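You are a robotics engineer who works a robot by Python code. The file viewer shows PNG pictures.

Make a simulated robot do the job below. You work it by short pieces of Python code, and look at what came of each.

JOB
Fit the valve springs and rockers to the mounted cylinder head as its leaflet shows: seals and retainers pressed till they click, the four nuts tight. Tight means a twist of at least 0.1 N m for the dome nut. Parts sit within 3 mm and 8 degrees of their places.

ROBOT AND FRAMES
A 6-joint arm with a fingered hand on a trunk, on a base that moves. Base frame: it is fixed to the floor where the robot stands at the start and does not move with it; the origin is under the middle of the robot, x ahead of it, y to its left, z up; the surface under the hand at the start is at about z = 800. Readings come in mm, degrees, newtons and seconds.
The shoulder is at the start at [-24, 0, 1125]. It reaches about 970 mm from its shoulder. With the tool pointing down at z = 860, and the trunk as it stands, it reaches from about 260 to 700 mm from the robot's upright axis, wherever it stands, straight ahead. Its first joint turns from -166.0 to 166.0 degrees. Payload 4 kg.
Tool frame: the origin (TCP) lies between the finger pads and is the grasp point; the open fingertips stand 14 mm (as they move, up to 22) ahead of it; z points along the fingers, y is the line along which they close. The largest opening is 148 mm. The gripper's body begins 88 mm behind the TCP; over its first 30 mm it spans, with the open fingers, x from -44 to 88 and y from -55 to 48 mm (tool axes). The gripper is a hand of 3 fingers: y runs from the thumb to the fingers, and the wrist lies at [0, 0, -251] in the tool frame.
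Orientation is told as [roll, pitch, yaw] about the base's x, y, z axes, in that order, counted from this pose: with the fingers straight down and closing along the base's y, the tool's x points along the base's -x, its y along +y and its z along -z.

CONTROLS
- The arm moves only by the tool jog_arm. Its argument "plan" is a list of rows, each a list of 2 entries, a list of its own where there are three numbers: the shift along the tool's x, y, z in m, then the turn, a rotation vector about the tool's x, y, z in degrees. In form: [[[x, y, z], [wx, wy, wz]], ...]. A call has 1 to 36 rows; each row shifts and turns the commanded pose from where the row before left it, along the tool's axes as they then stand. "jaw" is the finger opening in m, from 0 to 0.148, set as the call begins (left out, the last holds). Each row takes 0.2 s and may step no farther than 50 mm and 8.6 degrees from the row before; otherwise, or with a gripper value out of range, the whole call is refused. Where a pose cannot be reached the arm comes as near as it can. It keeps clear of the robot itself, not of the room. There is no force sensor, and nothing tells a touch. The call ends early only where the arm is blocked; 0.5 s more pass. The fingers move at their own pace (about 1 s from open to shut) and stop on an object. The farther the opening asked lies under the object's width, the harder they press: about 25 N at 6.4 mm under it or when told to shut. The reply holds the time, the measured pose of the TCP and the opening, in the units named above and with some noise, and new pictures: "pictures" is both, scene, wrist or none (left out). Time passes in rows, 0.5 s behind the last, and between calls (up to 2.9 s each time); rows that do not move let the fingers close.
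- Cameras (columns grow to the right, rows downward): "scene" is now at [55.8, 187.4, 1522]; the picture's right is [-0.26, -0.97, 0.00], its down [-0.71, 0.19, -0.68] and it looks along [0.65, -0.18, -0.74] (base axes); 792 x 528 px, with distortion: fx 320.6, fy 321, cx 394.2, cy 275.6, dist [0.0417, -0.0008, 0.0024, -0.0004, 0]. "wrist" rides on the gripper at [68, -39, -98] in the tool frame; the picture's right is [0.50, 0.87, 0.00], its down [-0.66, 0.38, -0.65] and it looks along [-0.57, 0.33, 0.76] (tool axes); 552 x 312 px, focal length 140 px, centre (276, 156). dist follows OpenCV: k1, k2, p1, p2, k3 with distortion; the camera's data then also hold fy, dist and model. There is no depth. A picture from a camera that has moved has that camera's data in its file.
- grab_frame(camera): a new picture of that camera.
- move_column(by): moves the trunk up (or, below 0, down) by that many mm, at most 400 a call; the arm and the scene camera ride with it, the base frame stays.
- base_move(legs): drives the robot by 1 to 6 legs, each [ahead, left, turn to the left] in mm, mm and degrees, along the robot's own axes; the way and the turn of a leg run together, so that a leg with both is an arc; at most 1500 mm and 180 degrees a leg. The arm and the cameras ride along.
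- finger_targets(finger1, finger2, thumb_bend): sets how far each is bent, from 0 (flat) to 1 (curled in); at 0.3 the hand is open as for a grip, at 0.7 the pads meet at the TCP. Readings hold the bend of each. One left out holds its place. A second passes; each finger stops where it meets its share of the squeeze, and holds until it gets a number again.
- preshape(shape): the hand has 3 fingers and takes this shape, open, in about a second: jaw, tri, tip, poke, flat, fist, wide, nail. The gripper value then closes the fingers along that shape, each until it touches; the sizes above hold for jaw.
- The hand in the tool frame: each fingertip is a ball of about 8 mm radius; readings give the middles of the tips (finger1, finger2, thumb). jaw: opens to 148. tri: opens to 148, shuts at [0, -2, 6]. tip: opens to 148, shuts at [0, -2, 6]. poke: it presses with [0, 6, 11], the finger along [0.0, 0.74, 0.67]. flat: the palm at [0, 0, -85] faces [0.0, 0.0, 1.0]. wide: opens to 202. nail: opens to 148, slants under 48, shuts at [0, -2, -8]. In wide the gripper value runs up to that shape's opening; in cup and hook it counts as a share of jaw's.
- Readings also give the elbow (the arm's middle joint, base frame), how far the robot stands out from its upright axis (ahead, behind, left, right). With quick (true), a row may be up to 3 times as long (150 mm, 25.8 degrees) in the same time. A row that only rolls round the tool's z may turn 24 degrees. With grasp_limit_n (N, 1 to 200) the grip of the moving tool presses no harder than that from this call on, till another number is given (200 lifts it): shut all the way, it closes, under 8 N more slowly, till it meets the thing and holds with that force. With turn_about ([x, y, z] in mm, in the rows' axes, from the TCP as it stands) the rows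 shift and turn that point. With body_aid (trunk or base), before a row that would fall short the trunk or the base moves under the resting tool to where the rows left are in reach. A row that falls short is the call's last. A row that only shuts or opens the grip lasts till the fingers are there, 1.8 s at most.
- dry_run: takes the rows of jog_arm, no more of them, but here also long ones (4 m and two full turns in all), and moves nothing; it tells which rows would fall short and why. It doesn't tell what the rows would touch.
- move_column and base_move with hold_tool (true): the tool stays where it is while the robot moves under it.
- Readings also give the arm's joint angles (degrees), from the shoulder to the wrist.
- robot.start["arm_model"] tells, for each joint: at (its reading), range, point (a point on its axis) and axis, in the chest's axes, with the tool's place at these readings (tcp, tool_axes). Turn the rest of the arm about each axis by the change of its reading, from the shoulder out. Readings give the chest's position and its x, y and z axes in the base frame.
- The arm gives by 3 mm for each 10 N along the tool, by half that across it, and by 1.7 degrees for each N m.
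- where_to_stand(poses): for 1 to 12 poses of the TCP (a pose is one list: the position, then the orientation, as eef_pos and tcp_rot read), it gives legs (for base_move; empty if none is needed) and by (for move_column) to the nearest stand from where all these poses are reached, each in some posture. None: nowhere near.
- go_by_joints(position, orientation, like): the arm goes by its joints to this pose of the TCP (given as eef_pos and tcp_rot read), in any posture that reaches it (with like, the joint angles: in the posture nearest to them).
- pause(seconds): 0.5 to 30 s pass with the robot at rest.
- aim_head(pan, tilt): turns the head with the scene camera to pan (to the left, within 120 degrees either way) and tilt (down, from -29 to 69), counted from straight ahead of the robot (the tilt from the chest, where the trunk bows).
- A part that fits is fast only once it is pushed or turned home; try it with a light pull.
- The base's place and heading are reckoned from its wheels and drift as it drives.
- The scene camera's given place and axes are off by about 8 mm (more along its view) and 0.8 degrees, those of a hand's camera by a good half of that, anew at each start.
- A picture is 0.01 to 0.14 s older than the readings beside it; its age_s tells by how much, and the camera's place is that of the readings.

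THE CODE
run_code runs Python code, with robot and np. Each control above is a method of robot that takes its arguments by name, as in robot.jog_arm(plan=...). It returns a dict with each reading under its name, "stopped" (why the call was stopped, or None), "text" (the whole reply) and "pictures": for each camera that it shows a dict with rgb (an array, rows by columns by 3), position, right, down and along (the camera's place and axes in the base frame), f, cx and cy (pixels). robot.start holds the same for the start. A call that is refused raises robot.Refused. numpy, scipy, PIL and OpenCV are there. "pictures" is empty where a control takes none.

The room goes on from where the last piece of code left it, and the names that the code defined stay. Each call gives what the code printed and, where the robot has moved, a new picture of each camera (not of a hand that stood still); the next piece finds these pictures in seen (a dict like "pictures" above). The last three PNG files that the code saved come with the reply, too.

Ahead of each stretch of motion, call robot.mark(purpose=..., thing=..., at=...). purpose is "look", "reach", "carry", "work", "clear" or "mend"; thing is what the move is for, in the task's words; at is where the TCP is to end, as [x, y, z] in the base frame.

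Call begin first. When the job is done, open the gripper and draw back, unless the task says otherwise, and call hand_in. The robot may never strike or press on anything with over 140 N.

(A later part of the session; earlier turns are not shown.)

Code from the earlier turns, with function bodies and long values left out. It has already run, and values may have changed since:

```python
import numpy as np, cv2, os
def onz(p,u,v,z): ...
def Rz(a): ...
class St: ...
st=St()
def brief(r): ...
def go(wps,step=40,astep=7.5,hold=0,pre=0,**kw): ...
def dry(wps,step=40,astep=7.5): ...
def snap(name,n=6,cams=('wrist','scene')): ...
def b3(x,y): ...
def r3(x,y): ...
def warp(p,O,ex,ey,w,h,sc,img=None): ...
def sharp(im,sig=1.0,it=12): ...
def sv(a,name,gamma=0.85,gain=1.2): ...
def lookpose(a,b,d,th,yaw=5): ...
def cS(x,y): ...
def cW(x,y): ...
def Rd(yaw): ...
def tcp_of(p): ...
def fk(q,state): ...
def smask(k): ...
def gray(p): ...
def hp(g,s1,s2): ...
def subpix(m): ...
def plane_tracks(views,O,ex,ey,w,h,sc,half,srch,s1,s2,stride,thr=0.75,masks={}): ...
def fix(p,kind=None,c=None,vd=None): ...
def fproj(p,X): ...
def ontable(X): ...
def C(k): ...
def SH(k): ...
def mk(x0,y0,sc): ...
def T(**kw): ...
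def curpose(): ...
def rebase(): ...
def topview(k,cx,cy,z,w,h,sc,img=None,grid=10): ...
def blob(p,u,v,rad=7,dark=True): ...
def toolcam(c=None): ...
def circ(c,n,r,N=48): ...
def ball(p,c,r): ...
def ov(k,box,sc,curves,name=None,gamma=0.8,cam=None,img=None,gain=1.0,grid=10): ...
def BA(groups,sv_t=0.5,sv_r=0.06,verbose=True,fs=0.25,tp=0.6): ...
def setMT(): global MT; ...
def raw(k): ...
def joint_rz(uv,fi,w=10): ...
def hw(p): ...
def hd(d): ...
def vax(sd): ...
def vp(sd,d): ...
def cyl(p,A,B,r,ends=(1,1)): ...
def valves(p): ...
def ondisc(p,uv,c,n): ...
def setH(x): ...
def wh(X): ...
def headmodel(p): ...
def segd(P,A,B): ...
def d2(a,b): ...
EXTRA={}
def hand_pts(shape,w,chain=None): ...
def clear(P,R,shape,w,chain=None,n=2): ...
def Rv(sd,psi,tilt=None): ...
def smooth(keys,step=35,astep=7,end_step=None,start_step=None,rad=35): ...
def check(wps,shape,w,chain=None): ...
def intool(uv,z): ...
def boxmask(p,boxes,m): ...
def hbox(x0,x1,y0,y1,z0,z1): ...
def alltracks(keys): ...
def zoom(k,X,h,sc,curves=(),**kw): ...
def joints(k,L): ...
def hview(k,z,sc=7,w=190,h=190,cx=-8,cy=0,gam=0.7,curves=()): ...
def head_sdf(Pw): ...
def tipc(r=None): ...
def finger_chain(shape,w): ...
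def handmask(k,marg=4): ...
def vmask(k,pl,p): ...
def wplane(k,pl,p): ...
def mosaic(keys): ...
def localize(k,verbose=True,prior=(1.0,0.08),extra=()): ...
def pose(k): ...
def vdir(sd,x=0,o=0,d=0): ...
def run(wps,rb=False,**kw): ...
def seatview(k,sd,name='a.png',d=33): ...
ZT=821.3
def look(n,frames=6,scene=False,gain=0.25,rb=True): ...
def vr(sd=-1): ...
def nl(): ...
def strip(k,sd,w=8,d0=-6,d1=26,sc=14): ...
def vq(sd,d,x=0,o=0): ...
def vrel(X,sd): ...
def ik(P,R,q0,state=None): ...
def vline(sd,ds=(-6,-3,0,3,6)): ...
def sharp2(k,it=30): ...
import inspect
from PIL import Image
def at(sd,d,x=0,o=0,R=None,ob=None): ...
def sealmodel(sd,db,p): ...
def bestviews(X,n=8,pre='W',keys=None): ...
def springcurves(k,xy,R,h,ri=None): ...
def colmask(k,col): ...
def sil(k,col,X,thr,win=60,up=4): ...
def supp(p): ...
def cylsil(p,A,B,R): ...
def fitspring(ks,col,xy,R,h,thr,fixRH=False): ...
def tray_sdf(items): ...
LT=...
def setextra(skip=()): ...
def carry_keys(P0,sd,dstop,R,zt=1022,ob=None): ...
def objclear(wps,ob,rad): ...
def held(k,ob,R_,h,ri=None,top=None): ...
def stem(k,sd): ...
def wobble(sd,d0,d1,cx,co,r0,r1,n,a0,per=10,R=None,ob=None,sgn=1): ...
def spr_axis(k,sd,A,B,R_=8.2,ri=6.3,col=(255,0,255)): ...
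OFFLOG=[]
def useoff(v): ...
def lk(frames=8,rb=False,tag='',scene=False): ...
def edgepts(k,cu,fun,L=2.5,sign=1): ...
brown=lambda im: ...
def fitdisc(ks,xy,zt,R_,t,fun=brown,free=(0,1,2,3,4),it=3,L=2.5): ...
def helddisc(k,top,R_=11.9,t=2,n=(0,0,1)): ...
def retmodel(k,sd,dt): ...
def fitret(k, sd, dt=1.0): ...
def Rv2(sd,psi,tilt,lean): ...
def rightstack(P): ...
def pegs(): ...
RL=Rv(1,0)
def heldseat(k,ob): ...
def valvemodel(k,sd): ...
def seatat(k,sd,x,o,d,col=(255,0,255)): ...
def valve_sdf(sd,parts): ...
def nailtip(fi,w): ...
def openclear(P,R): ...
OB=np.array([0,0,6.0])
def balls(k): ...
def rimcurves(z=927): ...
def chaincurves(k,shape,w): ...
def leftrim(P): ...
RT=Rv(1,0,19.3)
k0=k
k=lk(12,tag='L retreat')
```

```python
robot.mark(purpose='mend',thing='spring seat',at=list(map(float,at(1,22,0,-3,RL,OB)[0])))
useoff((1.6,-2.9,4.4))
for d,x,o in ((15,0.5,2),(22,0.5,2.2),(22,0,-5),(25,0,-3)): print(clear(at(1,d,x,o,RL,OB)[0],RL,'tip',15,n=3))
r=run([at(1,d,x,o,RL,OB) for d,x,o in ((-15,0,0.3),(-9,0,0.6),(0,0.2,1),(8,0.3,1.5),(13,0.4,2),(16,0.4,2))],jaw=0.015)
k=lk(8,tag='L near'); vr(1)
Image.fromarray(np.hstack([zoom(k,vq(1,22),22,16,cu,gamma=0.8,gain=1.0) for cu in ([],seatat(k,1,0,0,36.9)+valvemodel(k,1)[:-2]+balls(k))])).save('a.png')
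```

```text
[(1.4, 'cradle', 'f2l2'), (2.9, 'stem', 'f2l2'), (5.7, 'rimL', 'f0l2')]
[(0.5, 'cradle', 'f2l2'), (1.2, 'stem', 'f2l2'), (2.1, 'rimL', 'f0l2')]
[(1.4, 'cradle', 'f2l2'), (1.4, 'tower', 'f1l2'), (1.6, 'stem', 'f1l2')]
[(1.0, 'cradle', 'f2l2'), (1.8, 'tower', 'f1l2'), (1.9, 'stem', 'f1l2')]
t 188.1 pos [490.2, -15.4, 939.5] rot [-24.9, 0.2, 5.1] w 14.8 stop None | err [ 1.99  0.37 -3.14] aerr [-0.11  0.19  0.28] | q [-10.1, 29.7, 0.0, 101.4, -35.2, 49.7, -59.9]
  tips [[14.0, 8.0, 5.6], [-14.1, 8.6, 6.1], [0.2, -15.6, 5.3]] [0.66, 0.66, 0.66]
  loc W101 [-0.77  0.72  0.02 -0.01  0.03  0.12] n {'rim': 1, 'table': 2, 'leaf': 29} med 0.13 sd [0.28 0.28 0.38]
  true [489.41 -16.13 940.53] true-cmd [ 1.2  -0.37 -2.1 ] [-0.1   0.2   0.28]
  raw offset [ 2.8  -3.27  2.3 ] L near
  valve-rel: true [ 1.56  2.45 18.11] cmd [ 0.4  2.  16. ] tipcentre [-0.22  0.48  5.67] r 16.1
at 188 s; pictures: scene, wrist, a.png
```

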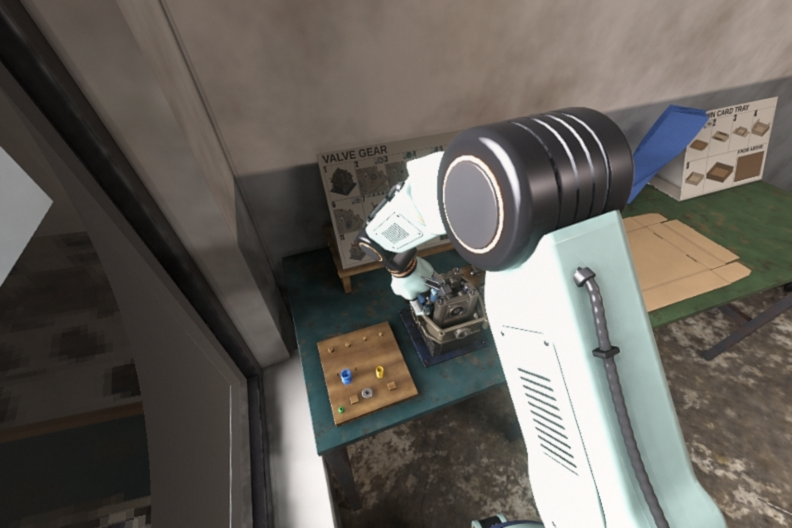

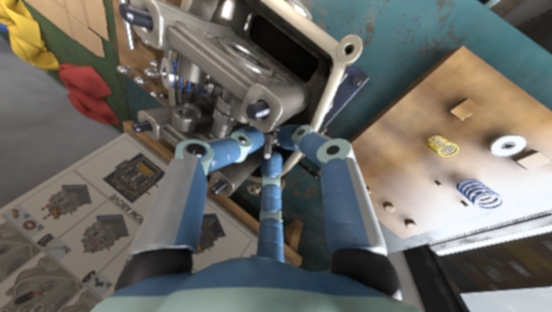

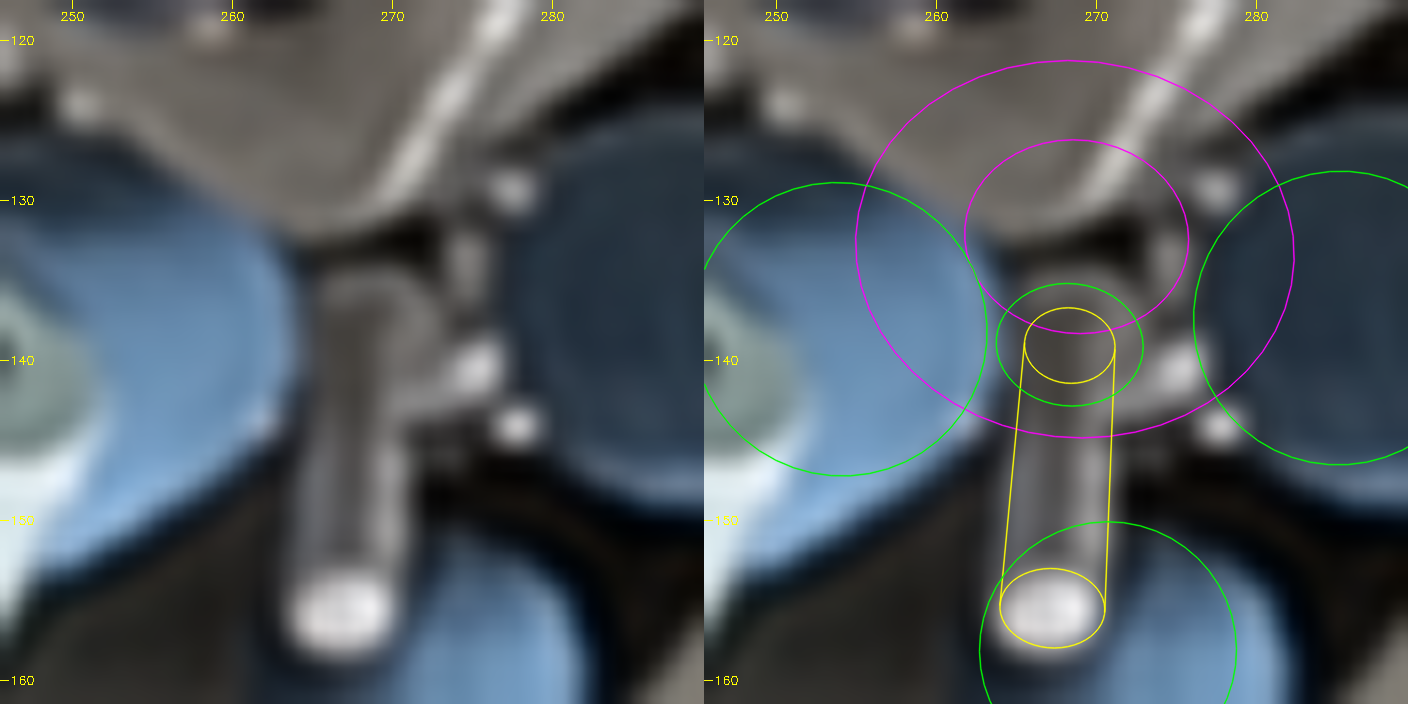

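```python
useoff(OFFLOG[-1][3])
r=run([at(1,d,x,o,RL,OB) for d,x,o in ((20,0.6,2.3),(22,0.3,2.2),(24,0.2,2.2),(25.5,0.2,2.2))])
k0=lk(6,tag='L press'); vr(1)
r=run([at(1,d,x,o,RL,OB) for d,x,o in ((25.5,0,1),(25.6,-0.1,-0.3),(25.8,-0.2,-1.5),(26,-0.3,-2.7),(26.2,-0.3,-3.9))])
k=lk(8,tag='L press'); vr(1)
Image.fromarray(np.hstack([zoom(q,vq(1,22),20,15,cu,gamma=0.7,gain=1.2) for q,cu in ((k0,seatat(k0,1,0,0,36.9)),(k,[]),(k,seatat(k,1,0,0,36.9)+valvemodel(k,1)[:-2]+balls(k)))])).save('a.png')
```

```text
t 189.1 pos [489.1, -18.2, 934.2] rot [-24.9, 0.1, 5.2] w 15.0 stop None | err [0.77 1.37 0.27] aerr [-0.11  0.09  0.38] | q [-9.9, 29.9, 0.0, 102.1, -35.8, 48.8, -59.4]
  tips [[12.7, 8.4, 6.5], [-14.1, 8.6, 6.1], [-0.4, -14.3, 5.9]] [0.66, 0.66, 0.66]
  loc W102 [ 0.6   0.06  1.29 -0.04 -0.05  0.05] n {'rim': 1, 'table': 2, 'leaf': 28} med 0.13 sd [0.28 0.28 0.39]
  true [487.36 -18.31 935.88] true-cmd [-0.98  1.26  1.95] [-0.16  0.05  0.36]
  raw offset [ 1.82 -2.    4.25] L press
  valve-rel: true [-0.66  2.58 23.17] cmd [ 0.2  2.2 25.5] tipcentre [-0.76  1.04  6.17] r 15.3
t 190.7 pos [488.0, -23.5, 935.7] rot [-24.8, 0.1, 5.1] w 14.9 stop None | err [-0.32  1.92 -0.16] aerr [-0.01  0.1   0.28] | q [-9.3, 29.7, 0.0, 102.2, -35.7, 48.6, -60.0]
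  tips [[12.7, 8.4, 6.5], [-12.6, 7.8, 5.5], [0.3, -15.8, 6.1]] [0.66, 0.66, 0.66]
  loc W103 [ 0.81  0.43  0.44 -0.02 -0.02  0.05] n {'rim': 1, 'table': 3, 'leaf': 26} med 0.15 sd [0.3  0.29 0.34]
  true [487.56 -23.54 936.1 ] true-cmd [-0.76  1.89  0.24] [-0.08  0.16  0.33]
  raw offset [ 2.04 -1.38  2.54] L press
  valve-rel: true [-0.9  -2.24 25.16] cmd [-0.3 -3.9 26.2] tipcentre [ 0.25 -0.5   6.03] r 15.3
at 191 s; pictures: scene, wrist, a.png
```

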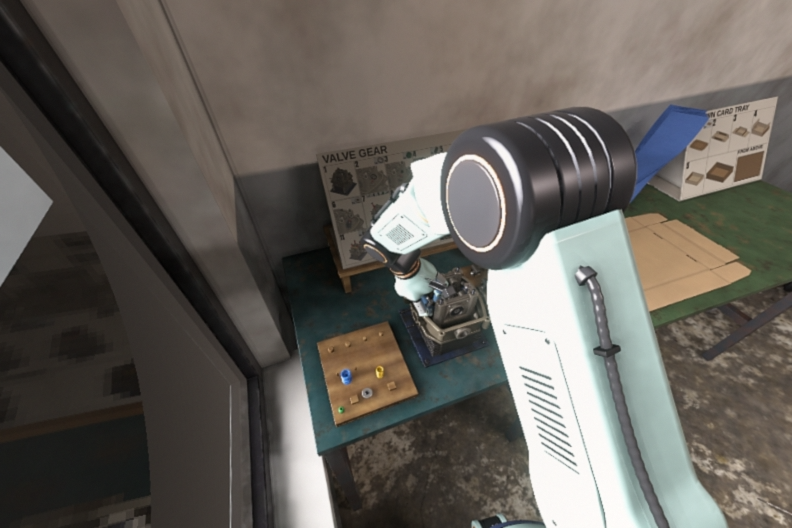

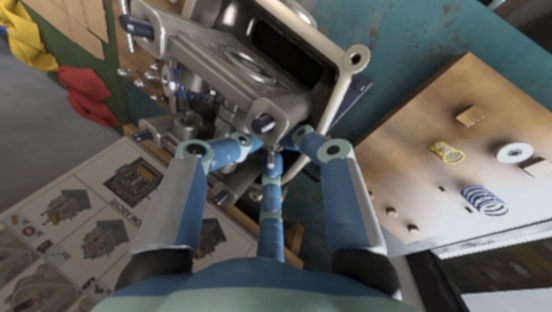

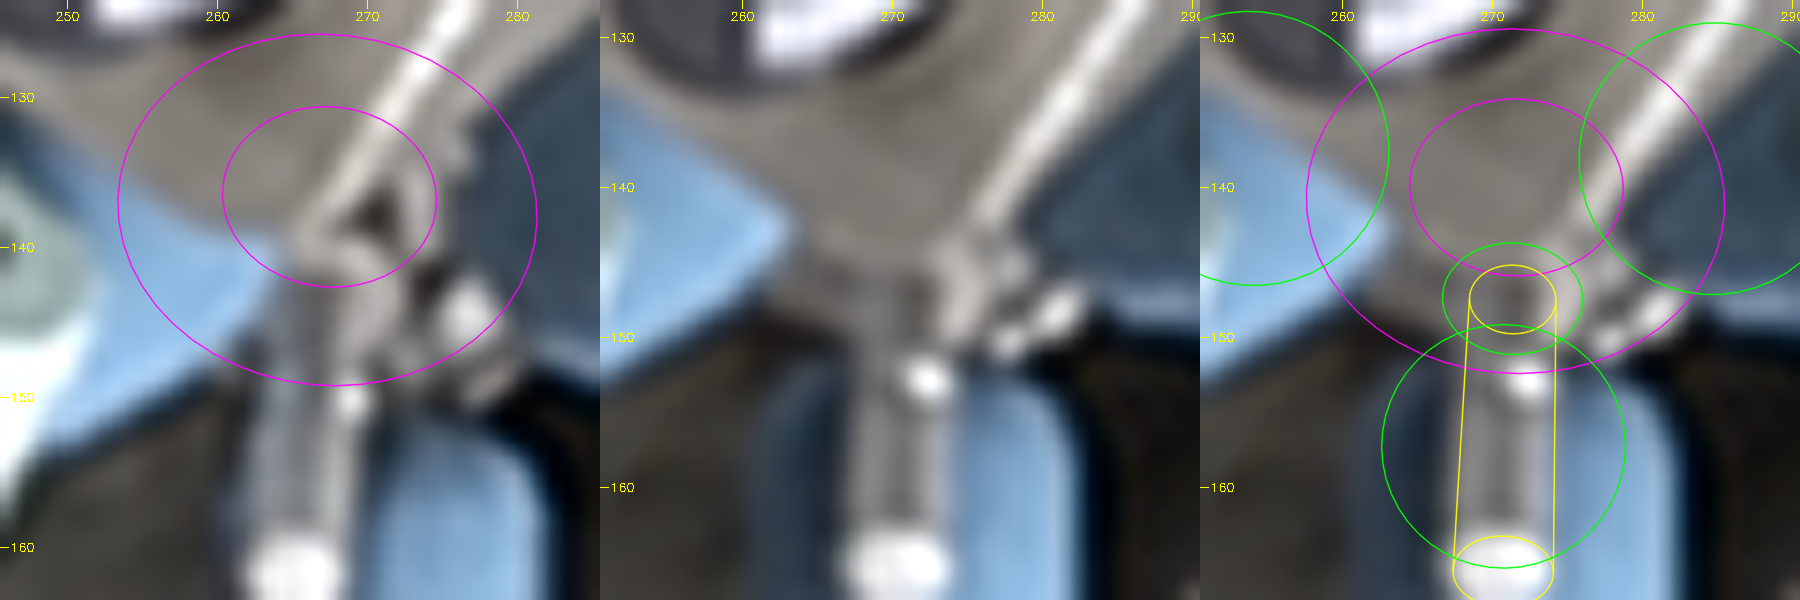

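```python
robot.mark(purpose='clear',thing='spring seat',at=list(map(float,vq(1,-25))))
r=run([at(1,d,x,o,RL,OB) for d,x,o in ((24,0,-2.5),(19,0,-1),(10,0,0),(-3,0,0),(-19,0,0))])
k=lk(12,tag='L retreat')
Image.fromarray(np.hstack([zoom(q,vq(1,28),20,15,cu,gamma=0.8,gain=1.0) for q,cu in ((k,[]),(k,seatat(k,1,0,0,36.9)+valvemodel(k,1)[:-2]),('W100',seatat('W100',1,0,0,36.9)))])).save('a.png')
X=np.array([346,227,825.]); print(bestviews(X,8))
Image.fromarray(np.hstack([zoom(q,X,24,10,[X],gamma=0.9) for q in ('W72','W73','W65','W71')])).save('b.png')
```

```text
t 192.1 pos [485.4, -1.2, 973.9] rot [-24.9, 0.1, 5.1] w 14.8 stop None | err [-1.33  1.78 -1.35] aerr [-0.11  0.09  0.28] | q [-12.0, 26.1, 0.0, 101.1, -33.3, 53.7, -61.1]
  tips [[12.9, 6.3, 5.9], [-12.6, 7.8, 5.5], [0.3, -15.8, 6.1]] [0.66, 0.66, 0.66]
  loc W104 [-0.33  0.48  0.17  0.02 -0.05  0.04] n {'rim': 1, 'table': 8, 'leaf': 36} med 0.16 sd [0.28 0.26 0.34]
  true [484.52  -0.39 974.59] true-cmd [-2.21  2.59 -0.66] [-0.11  0.11  0.29]
  raw offset [ 0.59 -0.68  1.63] L retreat
[(93, 'W72', 453, 102), (94, 'W73', 448, 100), (105, 'W65', 470, 92), (110, 'W71', 421, 86), (128, 'W64', 439, 79), (174, 'W104', 513, 152), (182, 'W85', 503, 143), (182, 'W91', 503, 143)]
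at 192 s; pictures: scene, wrist, a.png, b.png
```

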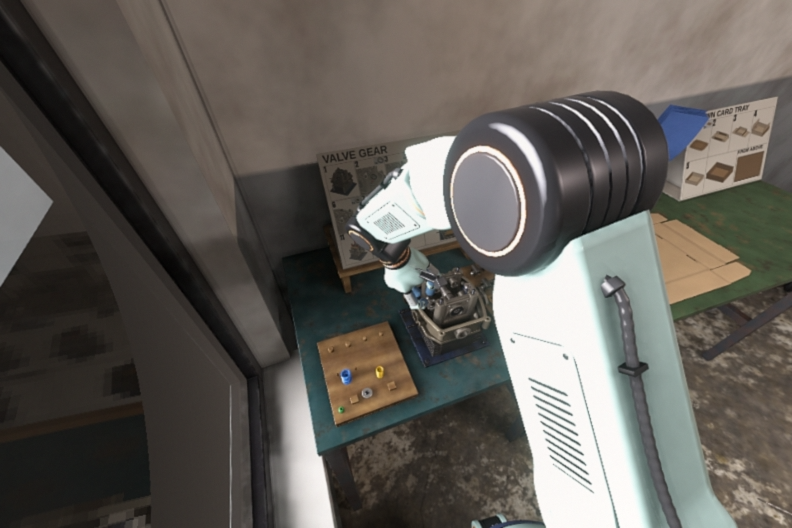

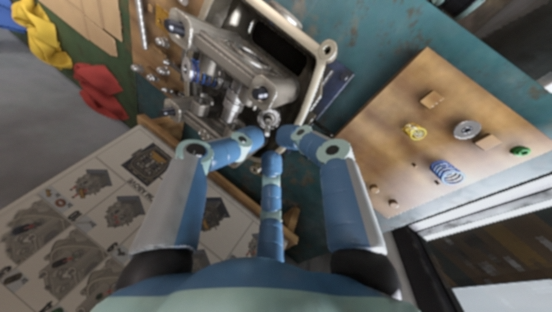

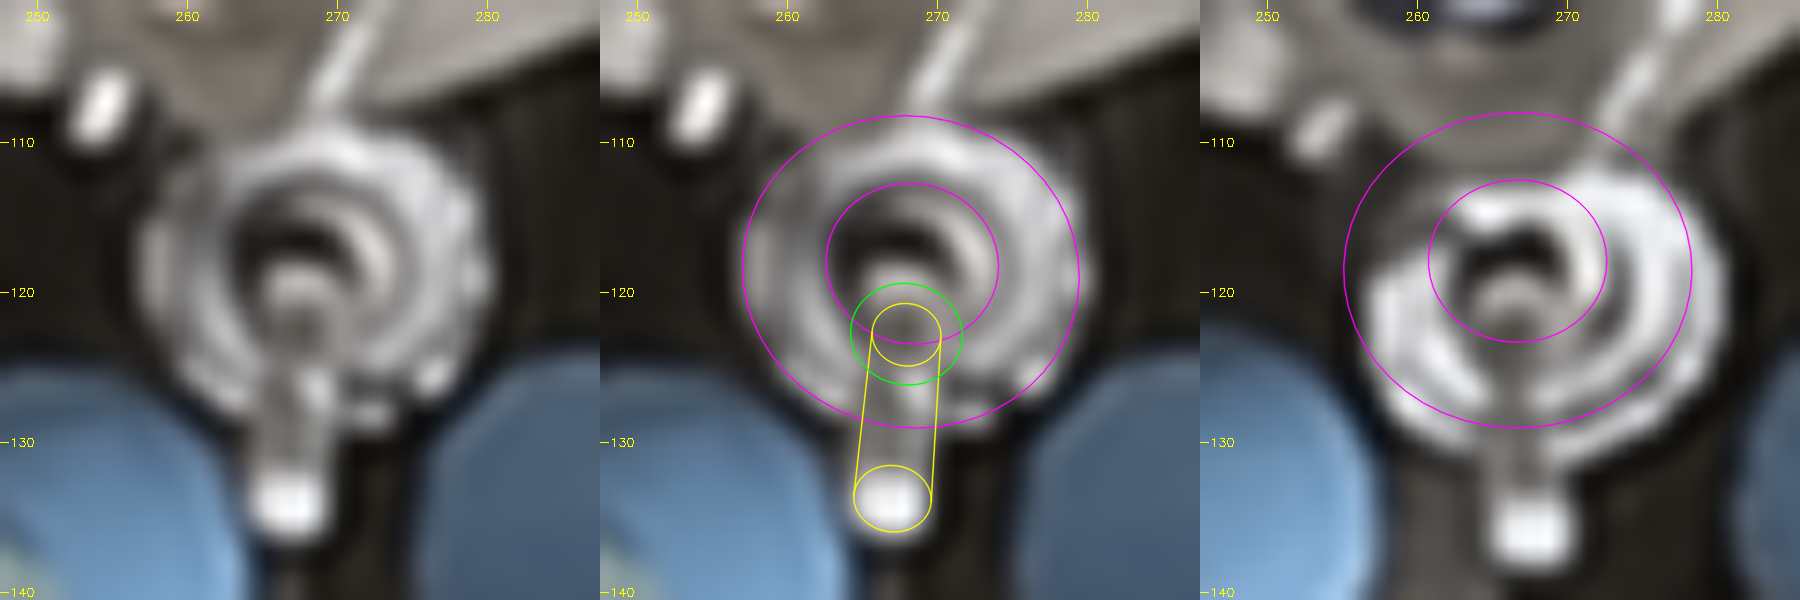

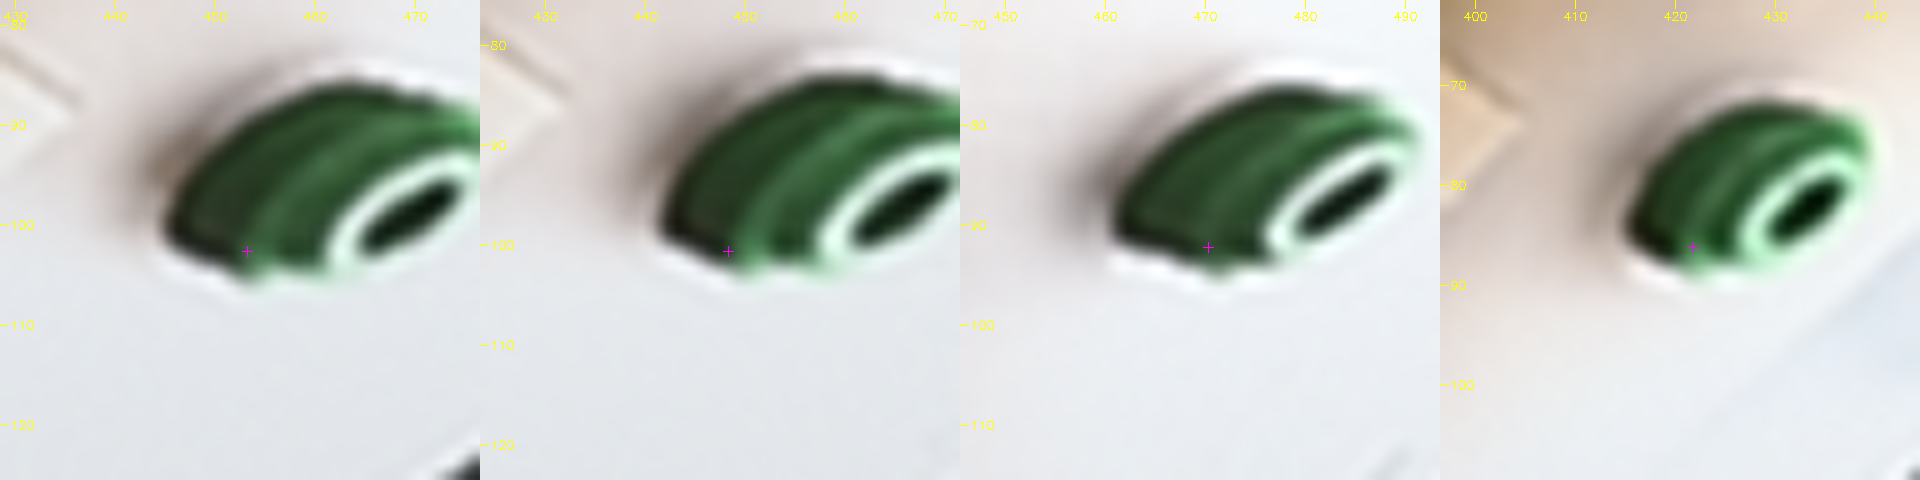

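```python
for q,uv in (('W72',(469.3,99.2)),('W73',(465.5,96.3)),('W65',(483.7,87.6)),('W71',(433.3,82.2))): print(onz(C(q),*uv,828.8))
print(T(W72=(469.3,99.2),W73=(465.5,96.3),W65=(483.7,87.6),W71=(433.3,82.2)))
Image.fromarray(np.hstack([np.array(topview(q,385,180,z,150,170,6)) for q,z in (('W71',826),('W104',826))])).save('a.png')
```

```text
[341.26 228.49 828.8 ]
[340.57 228.74 828.8 ]
[341.71 228.55 828.8 ]
[341.27 227.87 828.8 ]
(array([341.43, 226.6 , 830.23]), array([ 0.65, -0.36, -1.  ,  0.42, -0.  ,  0.09,  0.47, -0.15]))
at 192 s; pictures: a.png
```

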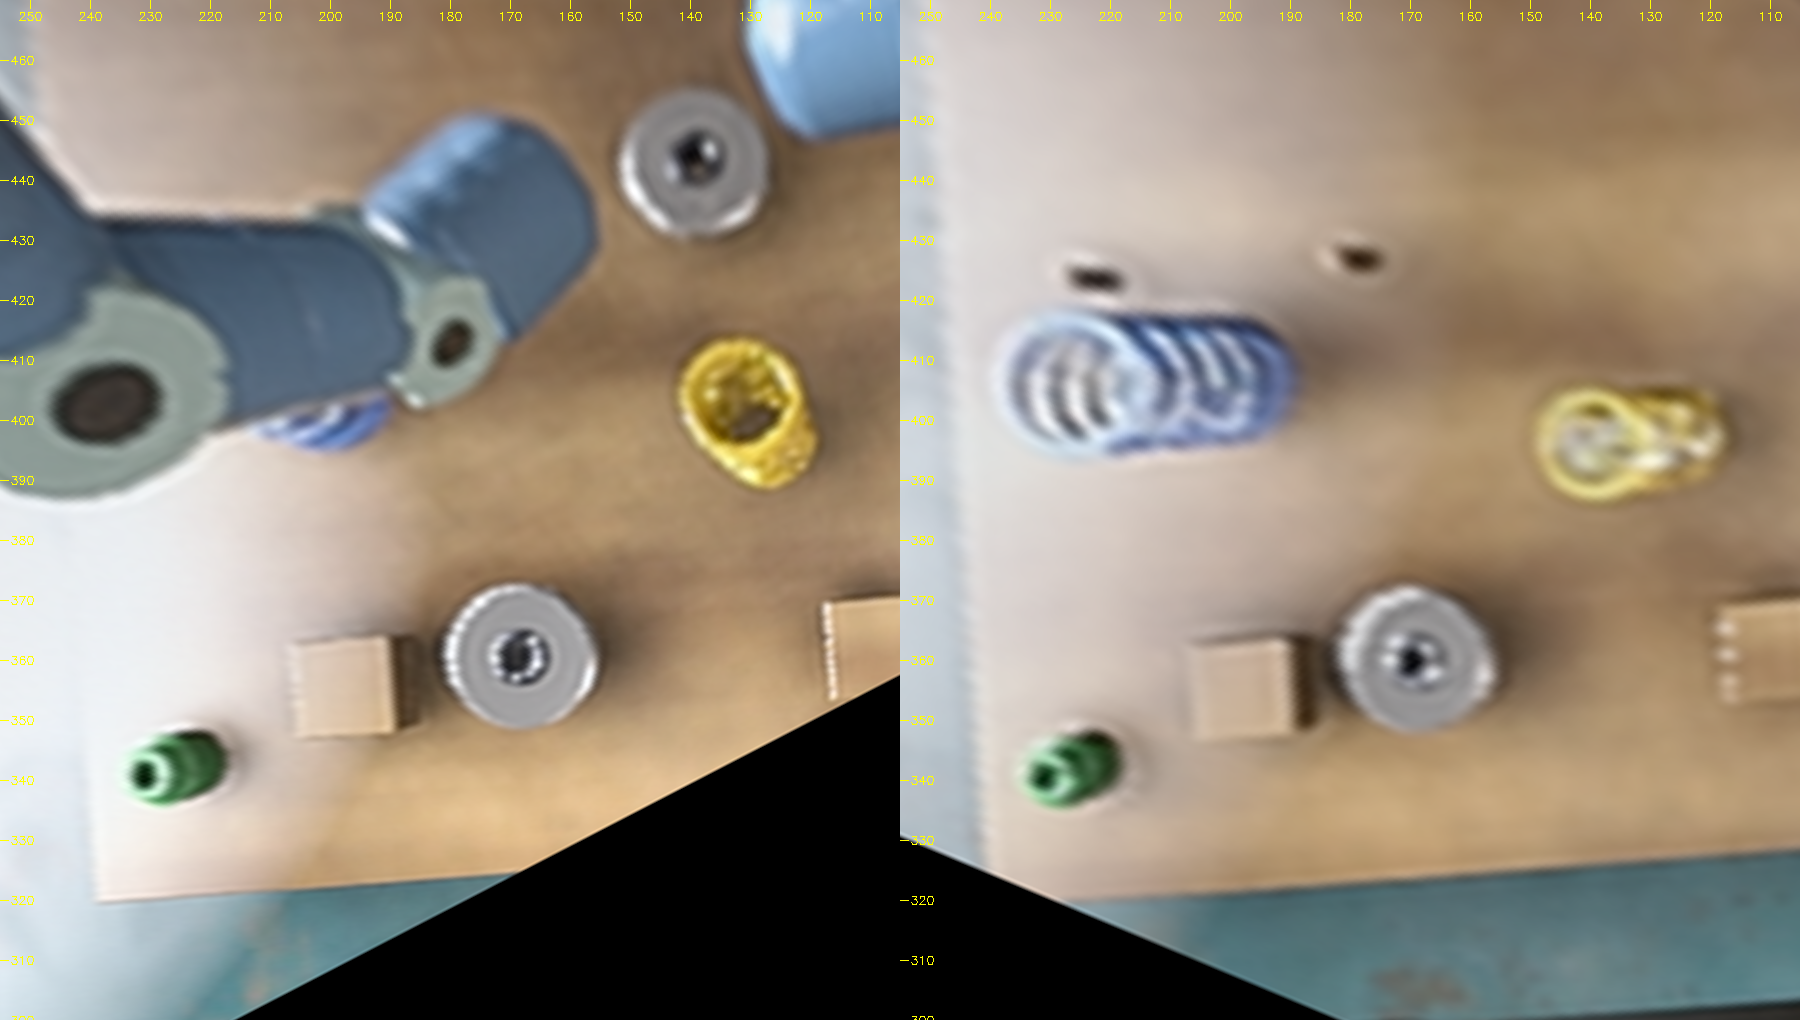

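```python
p=C('SM')
for nm,uv,z in (('table near-left',(320,455),800.6),('table far-left',(283,258),800.6),('sill far-left z800',(263,369),800),('sill far-left z750',(263,369),750),('sill far-right z800',(298,360),800),('sill far-right z750',(298,360),750),('sill near-left',(270,520),790)):
    print(nm,onz(p,*uv,z))
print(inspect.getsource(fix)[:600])
LT['seal2']=(341.6,227.5,6,829); LT['ret2']=(360.7,167,12.1,829.5); LT.pop('seatB',None)
def blocks(Ph):
    Pw=hw(Ph); out=[]
    for cx,cy in ((355.7,196.5),(362,108)):
        D=(Pw-[cx,cy,0])@Rz(3); out.append(d2(d2(abs(D[:,0])-8.3,abs(D[:,1])-8.3),Pw[:,2]-828))
    return np.min(out,0)
EXTRA['blocks']=blocks; setextra(('seal2',))
for y in (0,-8,-15,-25): print(y,clear(np.array([341.6,227.5,821]),Rd(y),'nail',22,n=2))
print(robot.where_to_stand(poses=[[341.6,227.5,821,0,0,-14]])['text'])
```

```text
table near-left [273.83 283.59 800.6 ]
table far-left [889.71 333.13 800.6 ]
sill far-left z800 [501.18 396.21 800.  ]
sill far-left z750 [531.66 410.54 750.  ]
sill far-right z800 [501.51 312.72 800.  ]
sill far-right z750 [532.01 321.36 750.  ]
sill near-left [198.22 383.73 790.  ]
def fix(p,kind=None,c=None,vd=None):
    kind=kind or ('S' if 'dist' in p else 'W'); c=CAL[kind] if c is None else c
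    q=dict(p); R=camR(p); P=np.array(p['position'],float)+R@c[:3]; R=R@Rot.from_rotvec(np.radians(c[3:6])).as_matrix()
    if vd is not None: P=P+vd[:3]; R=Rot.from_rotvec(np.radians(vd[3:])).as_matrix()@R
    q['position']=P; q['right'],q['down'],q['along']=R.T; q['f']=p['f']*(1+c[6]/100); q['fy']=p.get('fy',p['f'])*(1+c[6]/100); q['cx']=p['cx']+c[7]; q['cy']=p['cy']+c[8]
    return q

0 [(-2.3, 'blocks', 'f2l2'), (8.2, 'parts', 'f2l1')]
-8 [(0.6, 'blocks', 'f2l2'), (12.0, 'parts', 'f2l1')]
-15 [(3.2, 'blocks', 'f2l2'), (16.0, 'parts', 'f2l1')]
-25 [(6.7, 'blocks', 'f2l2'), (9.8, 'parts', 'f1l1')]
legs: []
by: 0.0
at 192 s; pictures: scene, wrist
```

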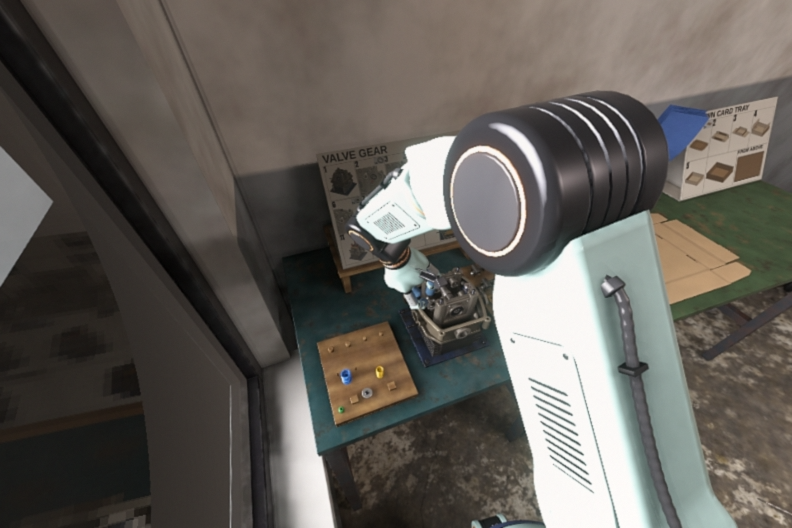

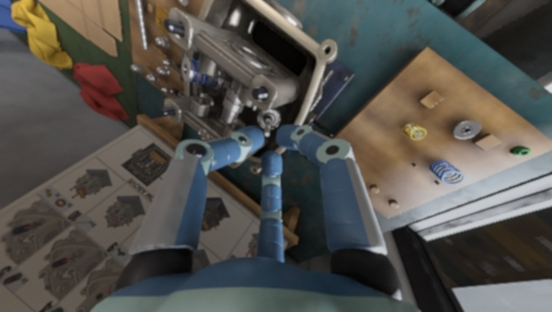

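```python
oc=openclear(st.Pt,st.Rt); print(oc); assert oc[0]>9
S5=np.array([341.6,227.5]); Rg=Rd(-18)
robot.mark(purpose='reach',thing='valve stem seal',at=[341.6,227.5,821.])
r=robot.preshape(shape='nail'); st.last=r; print(r['fingertips'],r['stopped'])
useoff((1.8,-2.2,3.0))
keys=[(np.array([478,30,1000.]),None),(np.array([365,195,940.]),Rg),(np.r_[S5,890],Rg),(np.r_[S5,846],Rg)]
wps=smooth(keys,step=38,astep=7,start_step=12,end_step=10,rad=45)
assert check(wps,'nail',23)>8; print([openclear(w[0],w[1]) for w in wps[:4]])
r=run(wps,jaw=0.023,grasp_limit_n=200)
k=lk(8,tag='tray approach')
def sealup(xy): return [circ(np.r_[xy,ZT],[0,0,1],6),circ(np.r_[xy,ZT+7.5],[0,0,1],4.4),circ(np.r_[xy,ZT+7.5],[0,0,1],2.7)]
Image.fromarray(np.hstack([zoom(k,np.r_[S5,825],26,15,cu,gamma=0.9) for cu in ([],sealup(S5))])).save('a.png')
```

```text
(12.5, 'boss', 'f2l2')
[[68.5, 39.7, 7.2], [-68.8, 39.8, 7.0], [0.3, -80.4, 6.8]] None
rows 12 min clear (20.9, 'blocks', 'f2l2') at row 11
[(18.9, 'tower', 'f2l2'), (22.6, 'stud', 'f2l2'), (17.9, 'stud', 'f2l2'), (28.1, 'tower', 'f2l2')]
t 196.0 pos [342.9, 226.6, 841.7] rot [0.0, 0.0, -17.8] w 20.5 stop None | err [ 1.3 -0.9 -4.3] aerr [ 0.  -0.   0.2] | q [-31.6, 31.7, 0.0, 118.8, -10.0, 23.4, -31.6]
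  tips [[12.9, 8.6, -10.6], [-13.6, 7.0, -9.8], [0.3, -18.1, -8.8]] [0.72, 0.72, 0.57]
no matches
  true [342.18 226.63 844.02] true-cmd [ 0.58 -0.87 -1.98] [0.04 0.09 0.22]
  raw offset [ 2.38 -3.07  1.02] tray approach
at 196 s; pictures: scene, wrist, a.png
```

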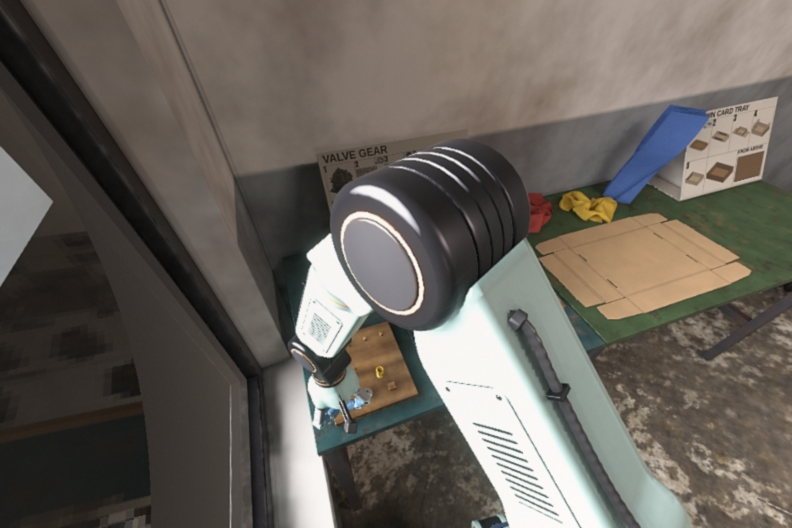

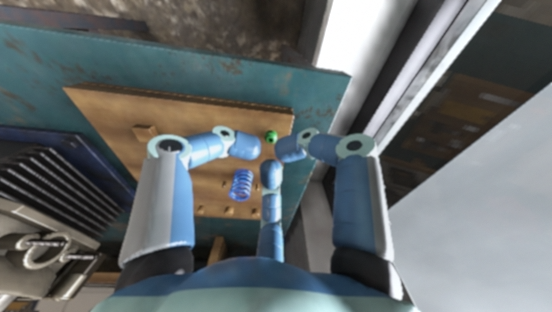

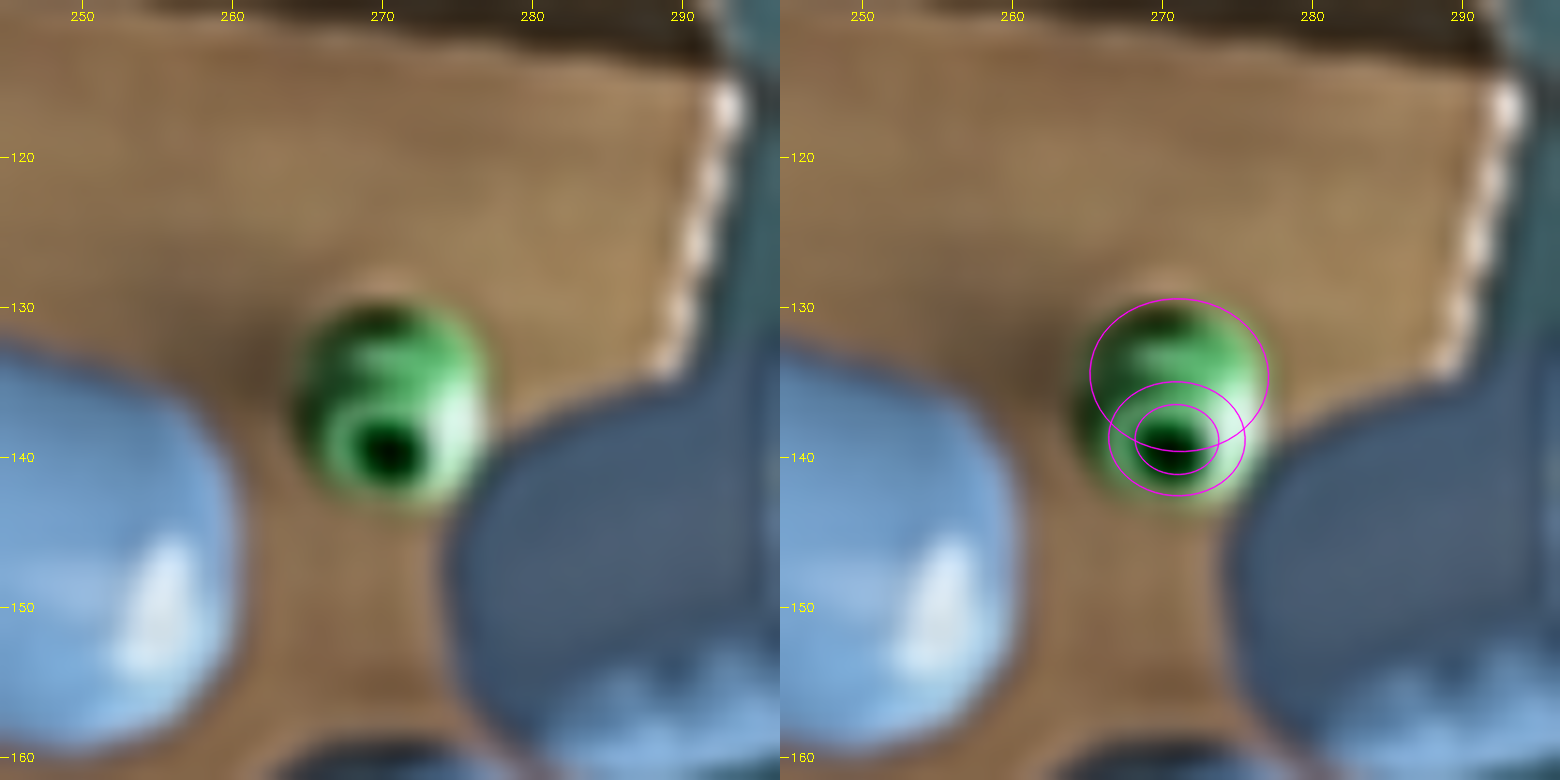

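```python
print([onz(C(k),u,v,ZT) for u,v in ((293.5,116),(290,134))], onz(C(k),270.5,139.4,828.8))
S5=onz(C(k),270.5,139.4,828.8)[:2]
useoff(OFFLOG[-1][3]+np.array([-0.4,0,-0.9]))
G=np.r_[S5,821.0]-Rg@np.array([0.5,-0.5,0])
r=run([(np.r_[G[:2],z],Rg,50) for z in (838,831,825,G[2])],jaw=0.020)
k=lk(8,tag='tray down')
X=onz(C(k),*fproj(C(k),np.r_[S5,828.8])[0],828.8)
print('in tool',st.Rt.T@(np.r_[S5,ZT]-st.Pt),tipc())
Image.fromarray(np.hstack([zoom(k,np.r_[S5,825],26,15,cu,gamma=0.8) for cu in ([],sealup(S5))])).save('a.png')
```

```text
[array([317.9, 244. , 821.3]), array([337.1 , 245.96, 821.3 ])] [342.34 227.18 828.8 ]
t 197.0 pos [342.5, 227.3, 822.5] rot [0.0, 0.0, -17.8] w 20.1 stop None | err [-0.47 -0.2   1.5 ] aerr [ 0.  -0.   0.2] | q [-31.4, 34.6, 0.0, 118.3, -11.1, 21.0, -30.7]
  tips [[16.3, 9.3, -7.6], [-15.8, 9.0, -8.5], [0.0, -18.1, -7.9]] [0.7, 0.7, 0.58]
no matches
  true [341.95 226.9  822.95] true-cmd [-1.02 -0.59  1.95] [-0.15  0.09  0.3 ]
  raw offset [ 0.97 -3.66  2.07] tray down
in tool [-0.29  0.38  1.65] (array([ 0.33,  0.25, -8.  ]), np.float64(18.353178768468325))
at 197 s; pictures: scene, wrist, a.png
```

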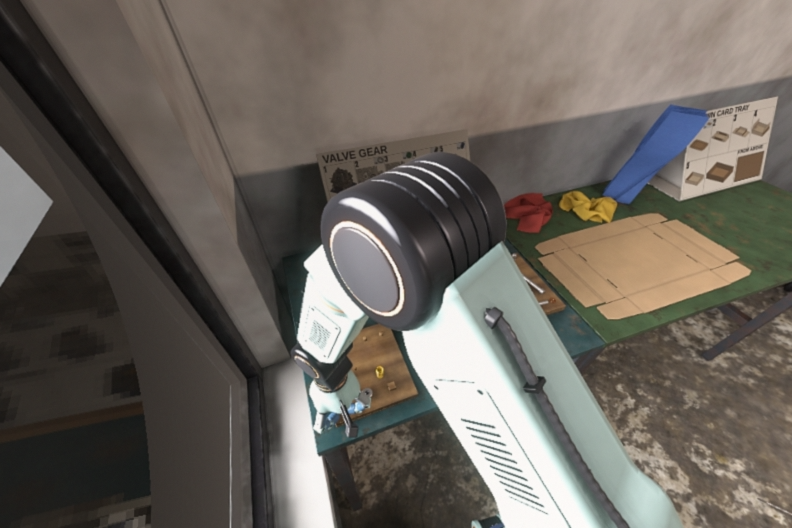

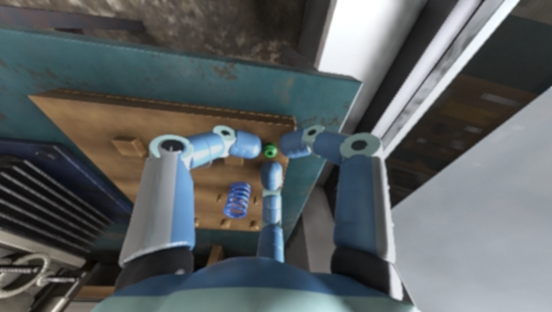

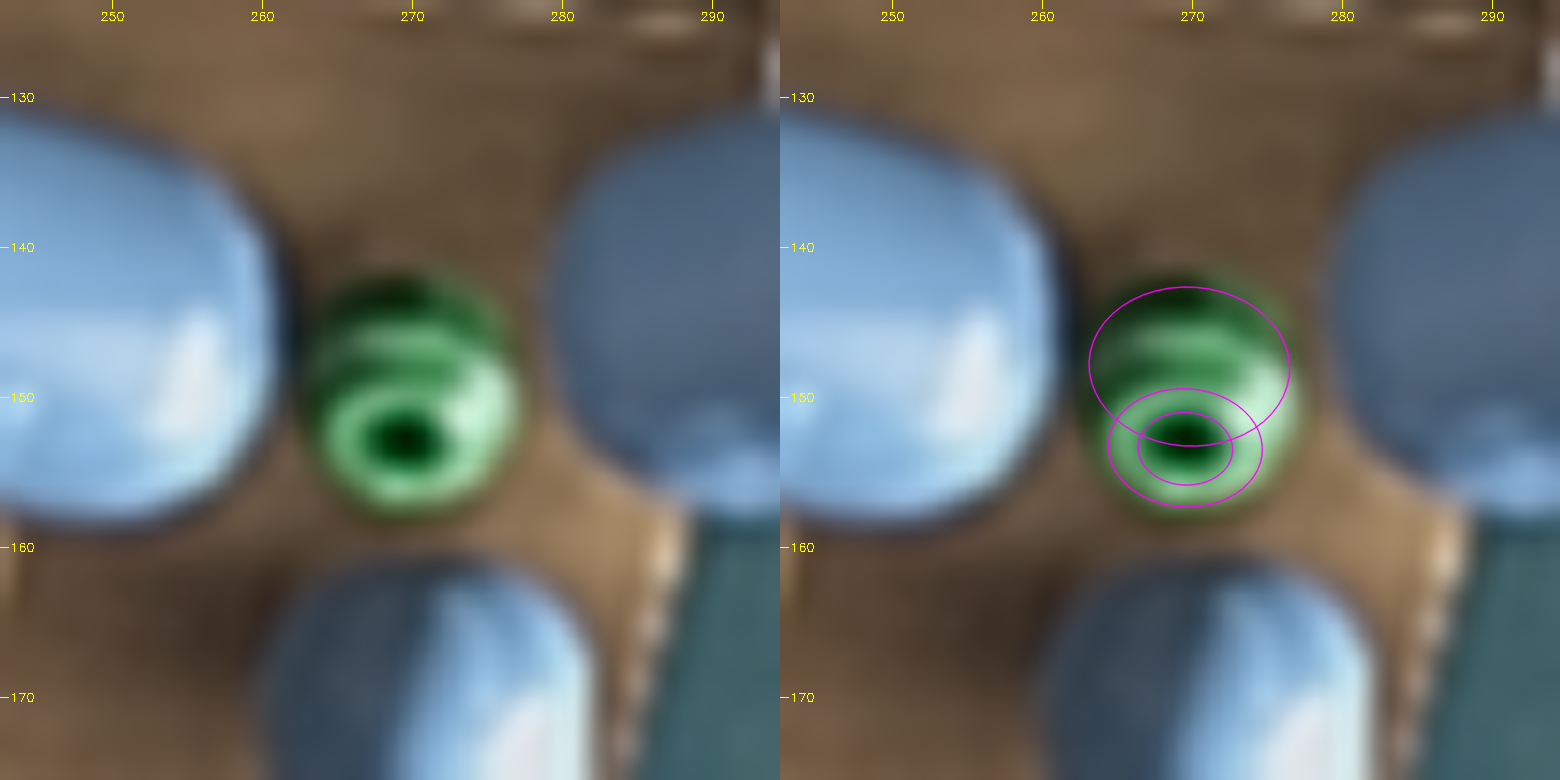

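```python
r=run([(st.P+np.array([0.3,0.3,-2.3]),Rg,50)])
r=run([(st.P.copy(),Rg,50)],hold=3,jaw=0.0,grasp_limit_n=5); c,rad=tipc(); print(c,rad)
k=lk(8)
Image.fromarray(np.hstack([ov(q,(250,130,290,170),14,[],gamma=0.7) for q in ('W39','W40',k)])).save('a.png')
```

```text
t 197.6 pos [343.5, 226.6, 819.7] rot [0.0, 0.0, -17.6] w 20.1 stop None | err [ 0.23 -1.2   1.  ] aerr [ 0.  -0.   0.4] | q [-31.3, 35.0, 0.0, 118.2, -11.2, 20.7, -30.7]
  tips [[16.3, 9.3, -7.6], [-15.8, 9.0, -8.5], [0.0, -18.1, -7.9]] [0.7, 0.7, 0.58]
t 198.7 pos [343.4, 226.4, 819.7] rot [0.0, 0.0, -17.8] w 8.7 stop None | err [ 0.13 -1.4   1.  ] aerr [ 0.  -0.   0.2] | q [-31.3, 35.0, 0.0, 118.2, -11.2, 20.8, -30.7]
  tips [[11.2, 6.3, -7.9], [-7.8, 5.2, -9.3], [0.1, -12.3, -9.0]] [0.73, 0.74, 0.61]
[ 2.08 -0.87 -8.73] 11.599307322243616
no matches
  true [343.7  226.99 819.4 ] true-cmd [ 0.43 -0.81  0.7 ] [-0.06  0.07  0.25]
  raw offset [ 2.41 -3.88  0.82]
at 199 s; pictures: scene, wrist, a.png
```

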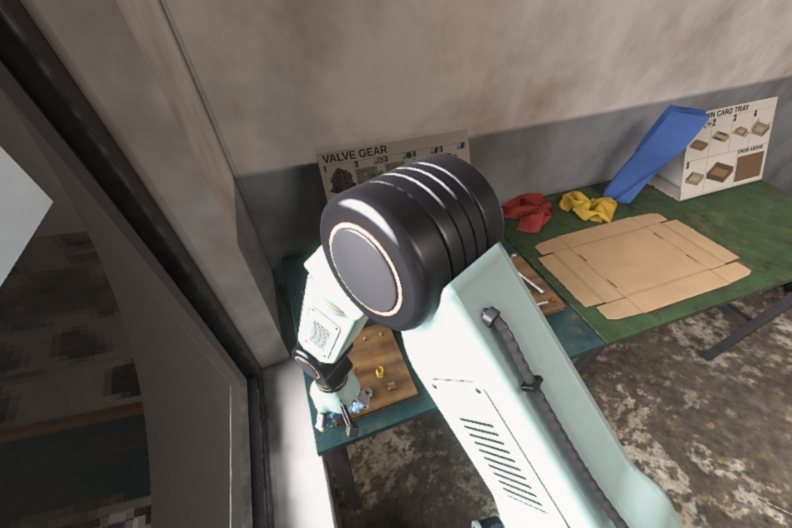

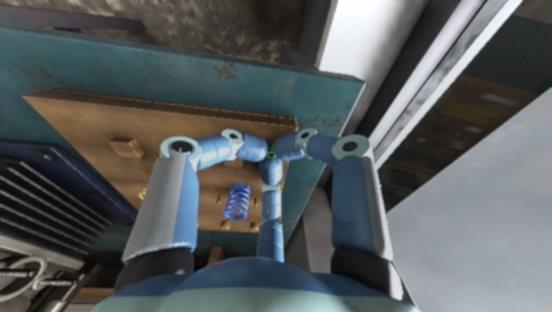

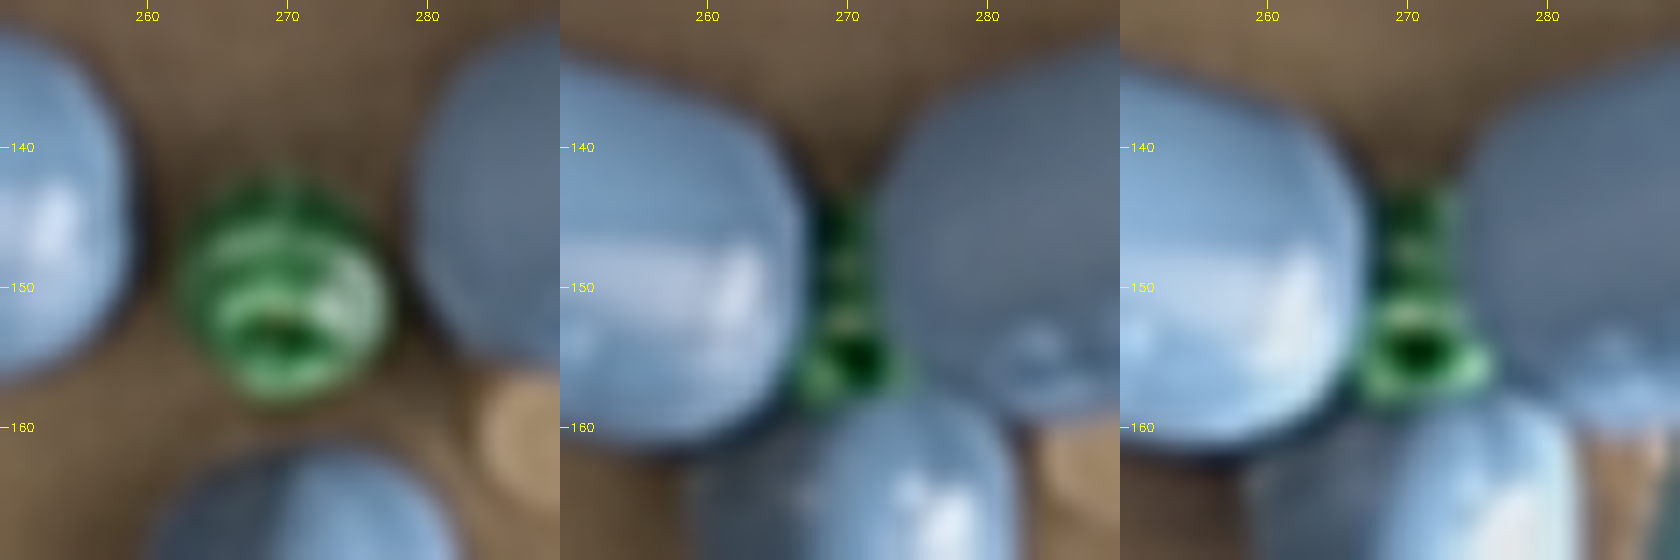

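```python
print(intool((270.7,154.6),-7.6))
obj=np.array([1.2,0.2,0.0]); EXTRA.pop('stem',None)
for t in (24.8,23,21,19): 
    R=Rv(1,0,t); print(t,clear(at(1,28.5,0,0,R)[0],R,'nail',6,n=3))
robot.mark(purpose='carry',thing='valve stem seal',at=list(map(float,at(1,28,R=RL)[0])))
RL=Rv(1,0,24); useoff((1.6,-2.6,2.6))
A,B=carry_keys(st.P,1,-9,RL)
keys=[(np.r_[st.P[:2],885],Rg),(np.array([455,70,985.]),None),(B+[0,3,3],RL),(A,RL)]
wps=smooth(keys,step=38,astep=7,start_step=6,end_step=7,rad=45)
assert check(wps[2:],'nail',8)>6
r=run(wps)
k=lk(12,tag='L approach'); vr(1)
def heldseal(k,ob):
    P,R=pose(k); n=R[:,2]; X=P+R@np.array(ob,float); return [circ(X,n,6.2),circ(X-7.5*n,n,4.5),circ(X-7.5*n,n,2.7)]
Image.fromarray(np.hstack([ov(k,(252,118,290,165),18,cu,gamma=0.7) for cu in ([],heldseal(k,obj)+valvemodel(k,1)[:-2])])).save('a.png')
```

```text
[ 0.41  1.18 -7.6 ]
24.8 [(-0.7, 'cradle', 'f2l1'), (-0.7, 'rimL', 'f0l1'), (0.3, 'rim', 'f0l1')]
23 [(-0.8, 'cradle', 'f2l1'), (0.1, 'rimL', 'f0l1'), (1.0, 'rim', 'f0l1')]
21 [(-0.9, 'cradle', 'f2l1'), (0.9, 'rimL', 'f0l1'), (1.9, 'rim', 'f0l1')]
19 [(-0.9, 'cradle', 'f2l1'), (1.7, 'tower', 'f1l2'), (1.8, 'rimL', 'f0l1')]
rows 12 min clear (15.9, 'tower', 'f1l2') at row 11
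t 201.9 pos [490.5, -11.4, 958.1] rot [-24.2, -0.1, 4.8] w 8.0 stop None | err [ 1.99 -1.65 -2.71] aerr [-0.19 -0.12 -0.02] | q [-10.5, 27.8, 0.0, 100.9, -33.4, 51.5, -61.4]
  tips [[10.7, 7.0, -8.9], [-9.0, 5.2, -8.1], [0.1, -12.3, -9.0]] [0.73, 0.74, 0.61]
  loc W108 [-0.92  0.29  0.3  -0.    0.08  0.04] n {'rim': 1, 'table': 14, 'leaf': 25} med 0.13 sd [0.24 0.27 0.39]
  true [489.67 -10.68 958.68] true-cmd [ 1.16 -0.93 -2.13] [-0.2   0.07  0.04]
  raw offset [ 2.76 -3.53  0.47] L approach
  valve-rel: true [ 1.08 -0.04 -6.64] cmd [ 0.  0. -9.] tipcentre [ 1.45 -0.48 -8.67] r 11.9
at 202 s; pictures: scene, wrist, a.png
```

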